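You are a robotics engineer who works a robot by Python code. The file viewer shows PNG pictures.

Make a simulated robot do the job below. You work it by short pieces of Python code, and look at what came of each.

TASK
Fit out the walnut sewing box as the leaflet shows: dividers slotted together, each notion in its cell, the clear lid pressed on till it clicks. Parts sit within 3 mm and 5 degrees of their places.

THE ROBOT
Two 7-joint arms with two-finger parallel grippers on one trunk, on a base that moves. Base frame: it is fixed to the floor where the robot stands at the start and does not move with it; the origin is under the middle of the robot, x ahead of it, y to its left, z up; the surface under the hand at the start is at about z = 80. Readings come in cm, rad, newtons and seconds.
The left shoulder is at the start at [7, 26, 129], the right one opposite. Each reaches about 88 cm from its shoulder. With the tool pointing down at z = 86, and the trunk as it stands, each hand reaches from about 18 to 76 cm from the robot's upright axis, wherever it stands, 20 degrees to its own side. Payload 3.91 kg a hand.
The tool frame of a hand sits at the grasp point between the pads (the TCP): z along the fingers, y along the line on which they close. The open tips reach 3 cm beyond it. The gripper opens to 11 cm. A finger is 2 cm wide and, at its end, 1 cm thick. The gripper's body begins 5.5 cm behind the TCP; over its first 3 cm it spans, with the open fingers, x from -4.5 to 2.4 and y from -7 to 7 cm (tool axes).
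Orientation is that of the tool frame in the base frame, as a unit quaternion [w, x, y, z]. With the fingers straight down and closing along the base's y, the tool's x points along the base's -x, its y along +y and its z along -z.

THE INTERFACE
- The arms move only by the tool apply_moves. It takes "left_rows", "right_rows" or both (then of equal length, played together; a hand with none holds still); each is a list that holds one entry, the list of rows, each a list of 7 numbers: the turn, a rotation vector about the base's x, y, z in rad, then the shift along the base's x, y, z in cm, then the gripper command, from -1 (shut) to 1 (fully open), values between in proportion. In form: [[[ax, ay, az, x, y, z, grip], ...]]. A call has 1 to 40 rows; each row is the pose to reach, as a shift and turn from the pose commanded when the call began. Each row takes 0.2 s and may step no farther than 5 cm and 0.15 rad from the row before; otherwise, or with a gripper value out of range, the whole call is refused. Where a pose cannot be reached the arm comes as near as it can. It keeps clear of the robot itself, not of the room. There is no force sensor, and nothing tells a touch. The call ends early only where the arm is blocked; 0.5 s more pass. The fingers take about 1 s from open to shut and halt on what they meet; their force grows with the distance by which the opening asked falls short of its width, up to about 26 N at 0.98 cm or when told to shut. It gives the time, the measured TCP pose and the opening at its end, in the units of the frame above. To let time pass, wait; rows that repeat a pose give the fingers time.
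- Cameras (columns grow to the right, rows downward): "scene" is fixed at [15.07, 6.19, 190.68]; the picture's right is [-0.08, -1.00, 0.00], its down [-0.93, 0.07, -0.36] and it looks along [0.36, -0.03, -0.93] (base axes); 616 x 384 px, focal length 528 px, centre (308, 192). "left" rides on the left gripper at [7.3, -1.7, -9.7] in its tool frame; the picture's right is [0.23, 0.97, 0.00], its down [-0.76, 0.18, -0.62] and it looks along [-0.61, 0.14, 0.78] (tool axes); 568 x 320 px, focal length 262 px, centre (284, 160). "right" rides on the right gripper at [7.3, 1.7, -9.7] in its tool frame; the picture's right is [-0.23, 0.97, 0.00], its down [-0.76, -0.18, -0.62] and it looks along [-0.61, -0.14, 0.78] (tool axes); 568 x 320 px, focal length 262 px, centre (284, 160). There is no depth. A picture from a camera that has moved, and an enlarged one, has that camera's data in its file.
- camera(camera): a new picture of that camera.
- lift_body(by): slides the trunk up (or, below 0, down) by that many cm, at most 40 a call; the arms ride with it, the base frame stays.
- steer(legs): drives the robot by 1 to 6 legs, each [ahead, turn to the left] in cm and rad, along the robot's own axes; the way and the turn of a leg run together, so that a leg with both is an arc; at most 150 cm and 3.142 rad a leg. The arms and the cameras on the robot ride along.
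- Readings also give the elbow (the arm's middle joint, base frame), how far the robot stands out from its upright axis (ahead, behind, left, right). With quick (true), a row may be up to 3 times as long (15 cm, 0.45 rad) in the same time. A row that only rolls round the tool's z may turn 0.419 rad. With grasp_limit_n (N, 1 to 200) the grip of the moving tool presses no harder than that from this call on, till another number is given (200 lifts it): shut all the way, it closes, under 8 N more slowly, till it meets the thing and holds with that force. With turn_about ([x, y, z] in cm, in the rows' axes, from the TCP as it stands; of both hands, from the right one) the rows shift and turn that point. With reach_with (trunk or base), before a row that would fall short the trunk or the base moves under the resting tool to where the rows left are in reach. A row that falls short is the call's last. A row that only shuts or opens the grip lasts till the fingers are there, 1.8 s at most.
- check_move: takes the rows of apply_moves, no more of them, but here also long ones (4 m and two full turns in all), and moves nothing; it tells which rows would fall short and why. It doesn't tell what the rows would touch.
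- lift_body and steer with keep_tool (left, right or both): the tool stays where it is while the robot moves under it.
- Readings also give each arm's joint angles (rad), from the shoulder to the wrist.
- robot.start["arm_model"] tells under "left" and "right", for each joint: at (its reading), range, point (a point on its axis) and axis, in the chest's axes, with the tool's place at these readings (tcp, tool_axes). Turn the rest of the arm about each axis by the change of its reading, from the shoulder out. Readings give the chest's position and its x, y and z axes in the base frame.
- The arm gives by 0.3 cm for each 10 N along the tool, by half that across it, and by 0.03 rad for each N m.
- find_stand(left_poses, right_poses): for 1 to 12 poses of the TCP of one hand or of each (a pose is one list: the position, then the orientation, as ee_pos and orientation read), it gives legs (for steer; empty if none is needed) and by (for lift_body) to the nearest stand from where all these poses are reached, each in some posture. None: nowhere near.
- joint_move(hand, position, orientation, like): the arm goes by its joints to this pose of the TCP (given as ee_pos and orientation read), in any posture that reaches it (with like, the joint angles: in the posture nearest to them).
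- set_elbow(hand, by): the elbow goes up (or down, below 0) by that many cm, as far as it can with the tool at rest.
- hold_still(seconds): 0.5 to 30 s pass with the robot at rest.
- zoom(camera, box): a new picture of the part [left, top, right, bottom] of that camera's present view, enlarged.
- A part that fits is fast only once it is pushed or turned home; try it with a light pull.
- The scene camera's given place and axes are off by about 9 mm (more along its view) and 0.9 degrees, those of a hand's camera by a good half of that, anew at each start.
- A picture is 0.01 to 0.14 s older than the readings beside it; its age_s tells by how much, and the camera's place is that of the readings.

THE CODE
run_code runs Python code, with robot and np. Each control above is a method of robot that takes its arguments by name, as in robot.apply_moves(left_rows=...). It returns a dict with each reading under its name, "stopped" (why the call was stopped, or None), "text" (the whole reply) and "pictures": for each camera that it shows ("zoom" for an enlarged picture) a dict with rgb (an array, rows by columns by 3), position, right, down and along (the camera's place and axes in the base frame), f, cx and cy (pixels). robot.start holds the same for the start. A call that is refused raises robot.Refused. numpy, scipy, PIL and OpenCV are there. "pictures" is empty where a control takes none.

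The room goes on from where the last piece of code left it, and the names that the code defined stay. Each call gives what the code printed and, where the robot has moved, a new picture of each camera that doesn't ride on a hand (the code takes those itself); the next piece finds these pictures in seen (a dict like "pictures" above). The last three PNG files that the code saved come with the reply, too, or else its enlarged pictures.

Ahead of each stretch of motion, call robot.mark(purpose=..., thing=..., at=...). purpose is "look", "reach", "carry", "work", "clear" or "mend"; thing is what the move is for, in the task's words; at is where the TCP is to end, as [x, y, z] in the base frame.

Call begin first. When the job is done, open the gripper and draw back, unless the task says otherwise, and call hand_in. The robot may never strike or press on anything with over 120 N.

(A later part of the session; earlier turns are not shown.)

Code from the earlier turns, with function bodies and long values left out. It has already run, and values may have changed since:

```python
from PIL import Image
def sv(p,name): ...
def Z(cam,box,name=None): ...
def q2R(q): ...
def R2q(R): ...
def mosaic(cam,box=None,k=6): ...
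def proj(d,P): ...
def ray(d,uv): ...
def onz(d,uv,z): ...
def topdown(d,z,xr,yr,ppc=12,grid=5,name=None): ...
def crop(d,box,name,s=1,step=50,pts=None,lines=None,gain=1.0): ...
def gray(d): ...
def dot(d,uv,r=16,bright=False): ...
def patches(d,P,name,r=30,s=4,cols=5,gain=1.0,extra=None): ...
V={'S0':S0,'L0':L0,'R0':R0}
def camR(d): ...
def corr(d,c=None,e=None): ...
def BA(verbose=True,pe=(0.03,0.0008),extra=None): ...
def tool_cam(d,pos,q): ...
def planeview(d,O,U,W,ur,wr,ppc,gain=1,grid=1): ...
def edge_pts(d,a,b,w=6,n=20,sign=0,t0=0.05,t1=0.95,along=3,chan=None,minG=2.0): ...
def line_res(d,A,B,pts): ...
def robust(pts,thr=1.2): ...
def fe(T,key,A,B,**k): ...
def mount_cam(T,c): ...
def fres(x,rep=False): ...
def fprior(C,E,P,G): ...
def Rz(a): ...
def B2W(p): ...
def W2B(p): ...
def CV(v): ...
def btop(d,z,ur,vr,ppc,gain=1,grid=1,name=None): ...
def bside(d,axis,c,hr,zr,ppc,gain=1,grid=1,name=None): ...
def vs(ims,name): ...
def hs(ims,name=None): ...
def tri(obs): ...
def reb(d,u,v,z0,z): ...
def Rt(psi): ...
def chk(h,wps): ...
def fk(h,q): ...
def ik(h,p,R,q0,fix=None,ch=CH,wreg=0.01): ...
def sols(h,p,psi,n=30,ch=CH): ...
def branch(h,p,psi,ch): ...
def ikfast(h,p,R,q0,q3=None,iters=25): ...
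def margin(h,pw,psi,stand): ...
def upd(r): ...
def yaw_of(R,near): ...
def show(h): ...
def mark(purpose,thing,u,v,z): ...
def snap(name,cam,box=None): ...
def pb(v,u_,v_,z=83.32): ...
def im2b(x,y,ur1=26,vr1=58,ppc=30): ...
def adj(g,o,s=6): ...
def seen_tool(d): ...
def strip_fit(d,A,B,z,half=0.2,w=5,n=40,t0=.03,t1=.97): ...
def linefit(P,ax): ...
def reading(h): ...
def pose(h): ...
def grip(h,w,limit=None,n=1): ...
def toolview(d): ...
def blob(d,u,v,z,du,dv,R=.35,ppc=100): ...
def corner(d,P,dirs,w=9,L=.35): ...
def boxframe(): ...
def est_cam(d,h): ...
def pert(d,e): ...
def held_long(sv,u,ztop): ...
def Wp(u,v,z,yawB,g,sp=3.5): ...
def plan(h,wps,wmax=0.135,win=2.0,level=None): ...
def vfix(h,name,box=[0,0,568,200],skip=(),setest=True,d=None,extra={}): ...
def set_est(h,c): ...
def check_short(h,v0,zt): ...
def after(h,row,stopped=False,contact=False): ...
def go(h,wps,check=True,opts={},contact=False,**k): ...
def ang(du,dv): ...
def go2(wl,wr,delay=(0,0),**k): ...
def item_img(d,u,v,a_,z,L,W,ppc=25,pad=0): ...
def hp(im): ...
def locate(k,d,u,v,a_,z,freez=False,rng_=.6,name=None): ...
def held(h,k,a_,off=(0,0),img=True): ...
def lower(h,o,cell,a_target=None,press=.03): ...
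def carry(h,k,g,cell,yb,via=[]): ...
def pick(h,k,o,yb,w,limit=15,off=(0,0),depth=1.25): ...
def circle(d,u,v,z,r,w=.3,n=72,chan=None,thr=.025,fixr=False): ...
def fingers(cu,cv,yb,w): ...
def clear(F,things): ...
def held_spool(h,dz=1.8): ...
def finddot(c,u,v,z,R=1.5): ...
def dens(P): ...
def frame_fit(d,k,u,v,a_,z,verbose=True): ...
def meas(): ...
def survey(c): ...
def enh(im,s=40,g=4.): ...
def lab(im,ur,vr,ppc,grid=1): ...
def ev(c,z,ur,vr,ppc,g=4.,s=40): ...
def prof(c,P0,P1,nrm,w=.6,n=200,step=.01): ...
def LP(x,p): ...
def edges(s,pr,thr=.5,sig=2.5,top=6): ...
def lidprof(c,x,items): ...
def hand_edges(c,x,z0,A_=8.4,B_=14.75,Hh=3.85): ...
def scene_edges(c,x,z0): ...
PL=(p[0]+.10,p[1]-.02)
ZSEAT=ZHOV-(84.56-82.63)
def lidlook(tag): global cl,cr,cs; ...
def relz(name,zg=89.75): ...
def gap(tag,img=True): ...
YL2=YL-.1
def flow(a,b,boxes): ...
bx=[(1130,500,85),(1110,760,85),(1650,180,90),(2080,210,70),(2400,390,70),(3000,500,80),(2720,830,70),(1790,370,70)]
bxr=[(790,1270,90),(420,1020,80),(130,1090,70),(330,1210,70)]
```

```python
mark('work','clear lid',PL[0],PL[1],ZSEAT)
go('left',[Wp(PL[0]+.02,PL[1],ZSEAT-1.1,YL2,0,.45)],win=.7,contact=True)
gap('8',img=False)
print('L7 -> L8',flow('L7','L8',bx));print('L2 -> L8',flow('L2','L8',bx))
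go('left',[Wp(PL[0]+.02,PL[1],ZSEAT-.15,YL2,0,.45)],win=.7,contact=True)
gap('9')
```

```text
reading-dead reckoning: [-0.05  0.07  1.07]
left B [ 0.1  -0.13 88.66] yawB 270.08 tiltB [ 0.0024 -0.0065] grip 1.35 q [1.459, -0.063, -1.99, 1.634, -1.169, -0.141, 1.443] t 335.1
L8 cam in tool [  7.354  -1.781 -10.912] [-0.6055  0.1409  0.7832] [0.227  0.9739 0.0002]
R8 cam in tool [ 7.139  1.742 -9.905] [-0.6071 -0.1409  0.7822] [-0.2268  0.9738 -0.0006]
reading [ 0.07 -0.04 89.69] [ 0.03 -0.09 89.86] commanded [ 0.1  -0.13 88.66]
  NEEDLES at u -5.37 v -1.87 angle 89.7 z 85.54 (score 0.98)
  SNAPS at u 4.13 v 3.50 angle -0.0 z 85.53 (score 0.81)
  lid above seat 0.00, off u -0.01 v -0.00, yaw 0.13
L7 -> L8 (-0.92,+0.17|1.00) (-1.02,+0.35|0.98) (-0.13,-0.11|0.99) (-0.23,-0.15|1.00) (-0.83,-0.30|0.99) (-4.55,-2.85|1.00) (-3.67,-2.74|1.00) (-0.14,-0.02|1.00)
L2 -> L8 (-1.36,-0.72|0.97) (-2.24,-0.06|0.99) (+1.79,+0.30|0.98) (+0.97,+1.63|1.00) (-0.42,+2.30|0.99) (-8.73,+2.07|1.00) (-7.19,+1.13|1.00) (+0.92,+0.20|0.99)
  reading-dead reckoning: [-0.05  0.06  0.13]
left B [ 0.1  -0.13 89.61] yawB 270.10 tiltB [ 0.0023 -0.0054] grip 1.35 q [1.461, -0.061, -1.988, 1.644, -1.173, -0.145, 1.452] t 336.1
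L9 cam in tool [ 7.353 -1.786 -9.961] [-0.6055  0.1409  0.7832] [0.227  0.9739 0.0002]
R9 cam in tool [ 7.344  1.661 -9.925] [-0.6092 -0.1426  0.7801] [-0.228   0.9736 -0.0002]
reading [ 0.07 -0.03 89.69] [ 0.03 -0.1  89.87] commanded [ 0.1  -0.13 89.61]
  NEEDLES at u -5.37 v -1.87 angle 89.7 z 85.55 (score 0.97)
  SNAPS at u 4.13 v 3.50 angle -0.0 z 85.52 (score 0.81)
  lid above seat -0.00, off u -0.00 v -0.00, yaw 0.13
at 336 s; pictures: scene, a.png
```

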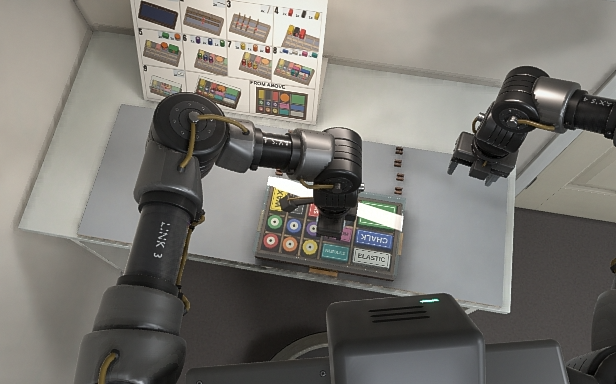

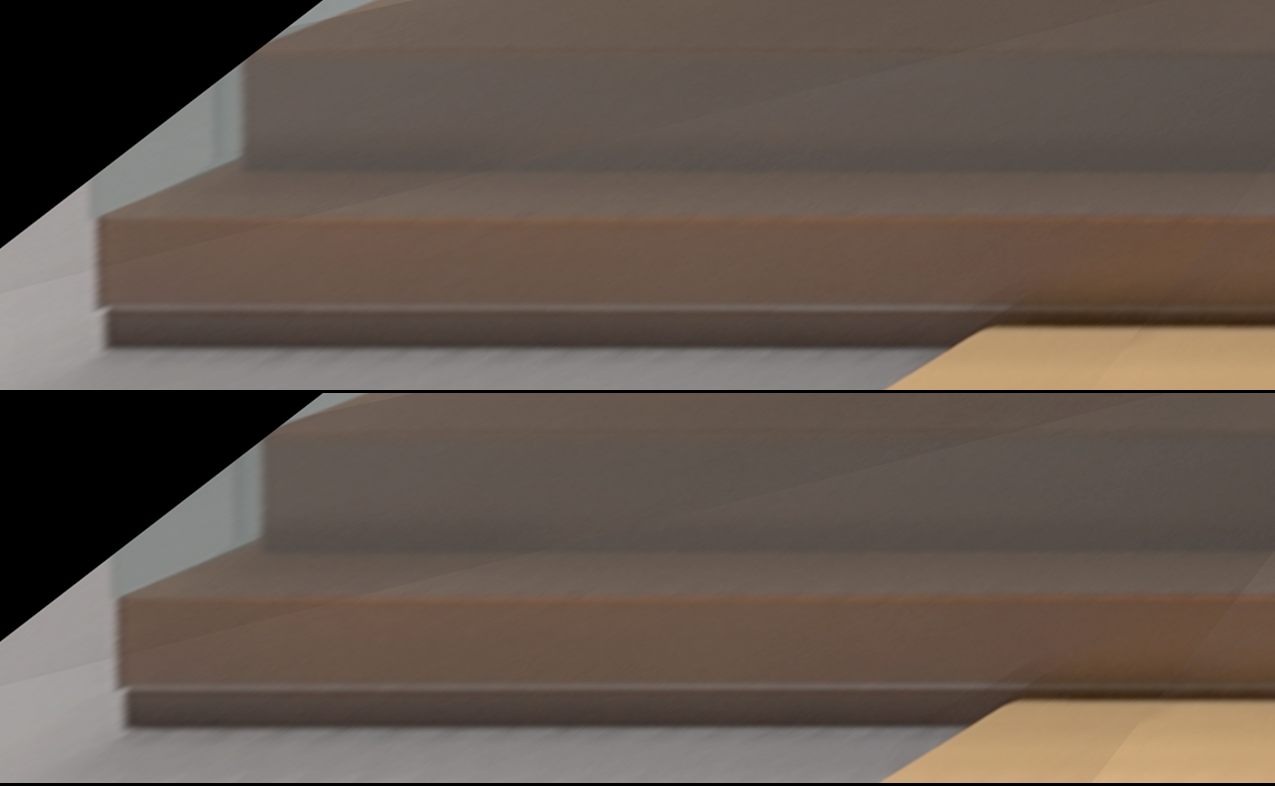

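```python
mark('clear','clear lid',6,28,98)
grip('left',5)
go('left',[Wp(PL[0],PL[1],94.2,YL2,6,1.6),Wp(6,28,98,270,8,3.5)])
snap('S','scene',[230,150,430,300]);cs=CV('S')
R1_=survey(cs)
scene_edges(cs,[0,0,0],82.63)
btop(cs,85.55,(-11,11),(-17,17),36,grid=2,name='a.png')
dr=snap('RF','right',[0,150,200,320])
vs([bside(est_cam(dr,'right'),'u',8.2,(-2,17),(79.8,87),64,gain=1.4,grid=0),bside(cs,'u',-8.4,(-15.5,15.5),(80,88),40,gain=1.4,grid=0)],'b.png')
```

```text
left opening 5.03
  reading-dead reckoning: [-0.07  0.05  0.01]
left B [ 5.95 28.03 98.  ] yawB 269.85 tiltB [ 0.0025 -0.0038] grip 7.95 q [1.689, 0.511, -2.054, 1.62, -1.141, 0.08, 0.846] t 340.2
  WAX at u 4.23 v 11.74 angle 0.4 z 85.55 (score 0.92)
  THIMBLES at u 4.13 v 7.62 angle -0.7 z 85.55 (score 0.85)
  SNAPS at u 4.20 v 3.51 angle 0.1 z 85.55 (score 0.80)
  PINS at u 4.17 v -9.36 angle 90.2 z 85.55 (score 0.64)
  HOOKS at u -1.02 v -1.87 angle 86.9 z 85.55 (score 0.92)
  CHALK at u -1.14 v -9.32 angle 89.4 z 85.55 (score 0.99)
  NEEDLES at u -5.29 v -1.86 angle 89.8 z 85.55 (score 0.99)
  ELASTIC at u -5.21 v -9.35 angle 90.0 z 85.55 (score 0.99)
  circle u 4.28 v -1.88 r 2.734 (30 pts)
green  dot at u -1.03 v 11.67 (score 40)
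blue  dot at u -1.17 v 7.53 (score 40)
purple  dot at u -1.11 v 3.39 (score 39)
red  dot at u -5.16 v 11.69 (score 40)
orange  dot at u -5.23 v 7.63 (score 40)
yellow  dot at u -5.14 v 3.46 (score 40)
bot front K            -0.35(+2,+2) -0.09(-30,-34) +0.08(-5,-4) +0.21(-10,-9) +0.31(+13,+16) +0.44(+2,+2)
bot front L            -0.10(-35,-39) -0.03(+6,+4) +0.03(-3,-3) +0.09(-4,-3) +0.21(-8,-7) +0.32(+0,+3)
bot front M            -0.47(+3,+2) -0.32(+2,+2) -0.07(-24,-28) +0.10(-3,-2) +0.21(-13,-11) +0.31(+20,+23)
bot front R            -0.48(+3,+3) -0.32(+2,+2) -0.05(-21,-26) +0.10(-3,-3) +0.21(-13,-11) +0.31(+20,+25)
top back L             -0.29(+1,+2) +0.00(-1,-2) +0.11(-102,-103) +0.19(+11,+9) +0.44(-25,-25) +0.66(-18,-19)
top back R             -0.36(+10,+10) -0.31(+9,+9) -0.24(-9,-9) -0.01(-4,-6) +0.05(+9,+6) +0.14(+14,+11)
top front K            -0.68(+13,+13) -0.43(+15,+18) -0.37(-11,-11) -0.16(-5,-6) -0.09(-14,-16) +0.00(-4,-1)
top front L            -0.69(+11,+10) -0.46(+5,+8) -0.17(-4,-6) -0.10(-10,-12) -0.01(-5,-3) +0.53(+3,+2)
top front M            -0.67(+9,+8) -0.40(+19,+21) -0.34(-11,-11) -0.13(-6,-8) -0.07(-13,-15) +0.40(+3,+2)
top front R            -0.69(+7,+5) -0.39(+18,+20) -0.33(-9,-10) -0.12(-7,-9) -0.05(-12,-13) +0.39(+3,+3)
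top left B             -0.63(-11,-10) -0.56(+10,+13) -0.34(+28,+28) -0.28(-29,-28) +0.00(-6,-9) +0.07(+10,+6)
top left C             -0.31(+1,+2) -0.01(-95,-94) +0.07(+15,+12)
top left F             -0.63(-4,-3) -0.56(+6,+8) -0.35(-3,-3) +0.04(-6,-10) +0.12(+5,+3) +0.25(+3,+3)
top right B            -0.54(-4,-4) -0.37(+28,+30) -0.10(-124,-121) +0.02(+5,+3) +0.17(+3,+3) +0.34(+3,+3)
top right C            -0.48(+4,+5) -0.05(+2,-3) +0.01(+20,+16)
top right F            -0.54(-5,-4) -0.49(+2,+3) -0.44(-7,-5) -0.06(-9,-12) +0.01(+4,+2) +0.31(+3,+3)
RF cam in tool [ 7.335  1.666 -9.885] [-0.6093 -0.1421  0.7801] [-0.2278  0.9737 -0.0006]
at 340 s; pictures: scene, a.png, b.png
```

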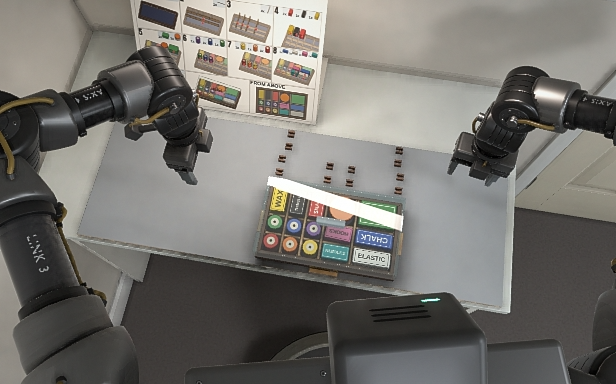

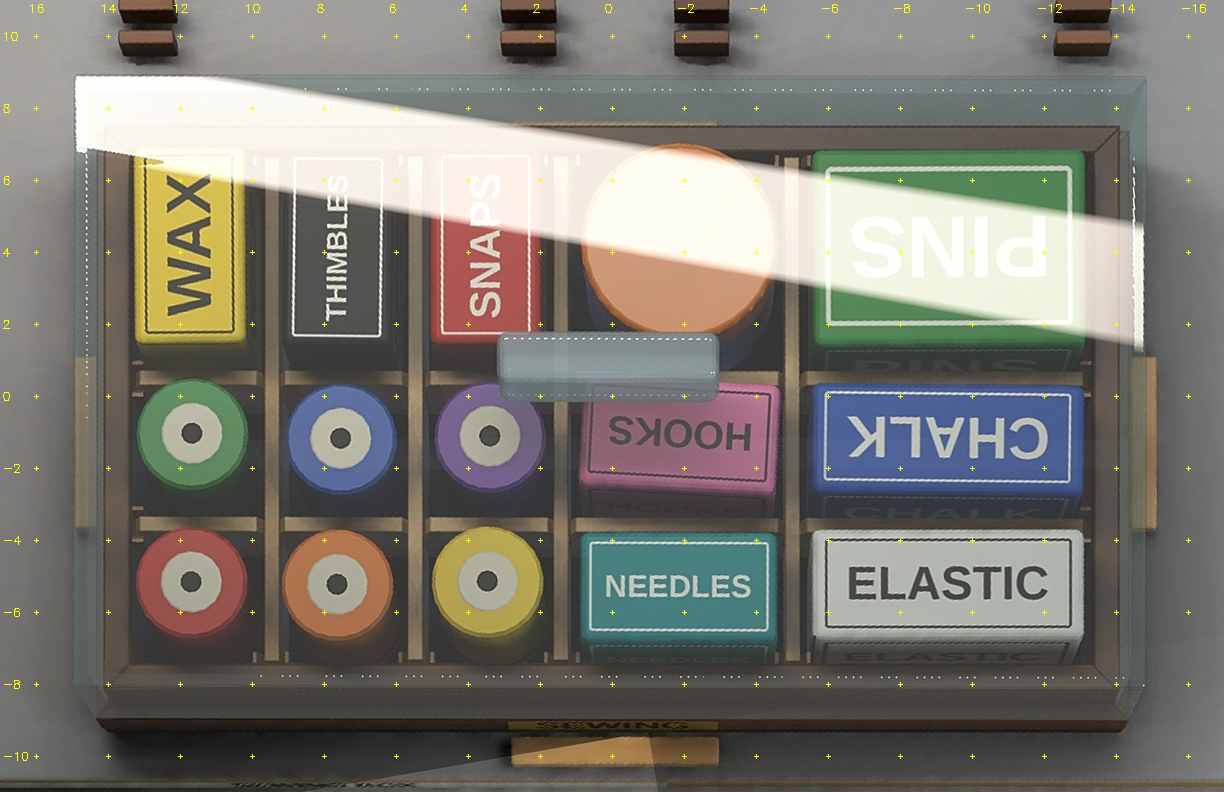

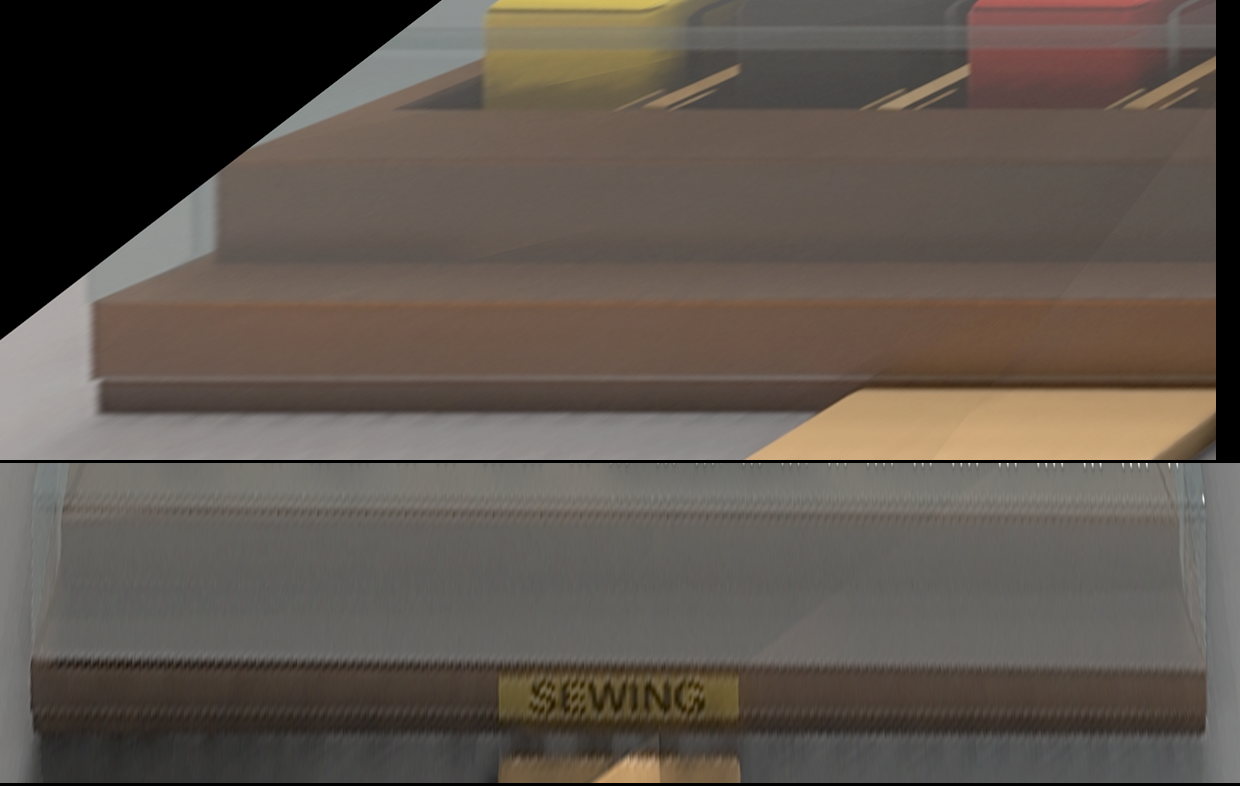

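Request:
hand_in()

```text
Handed in.
```

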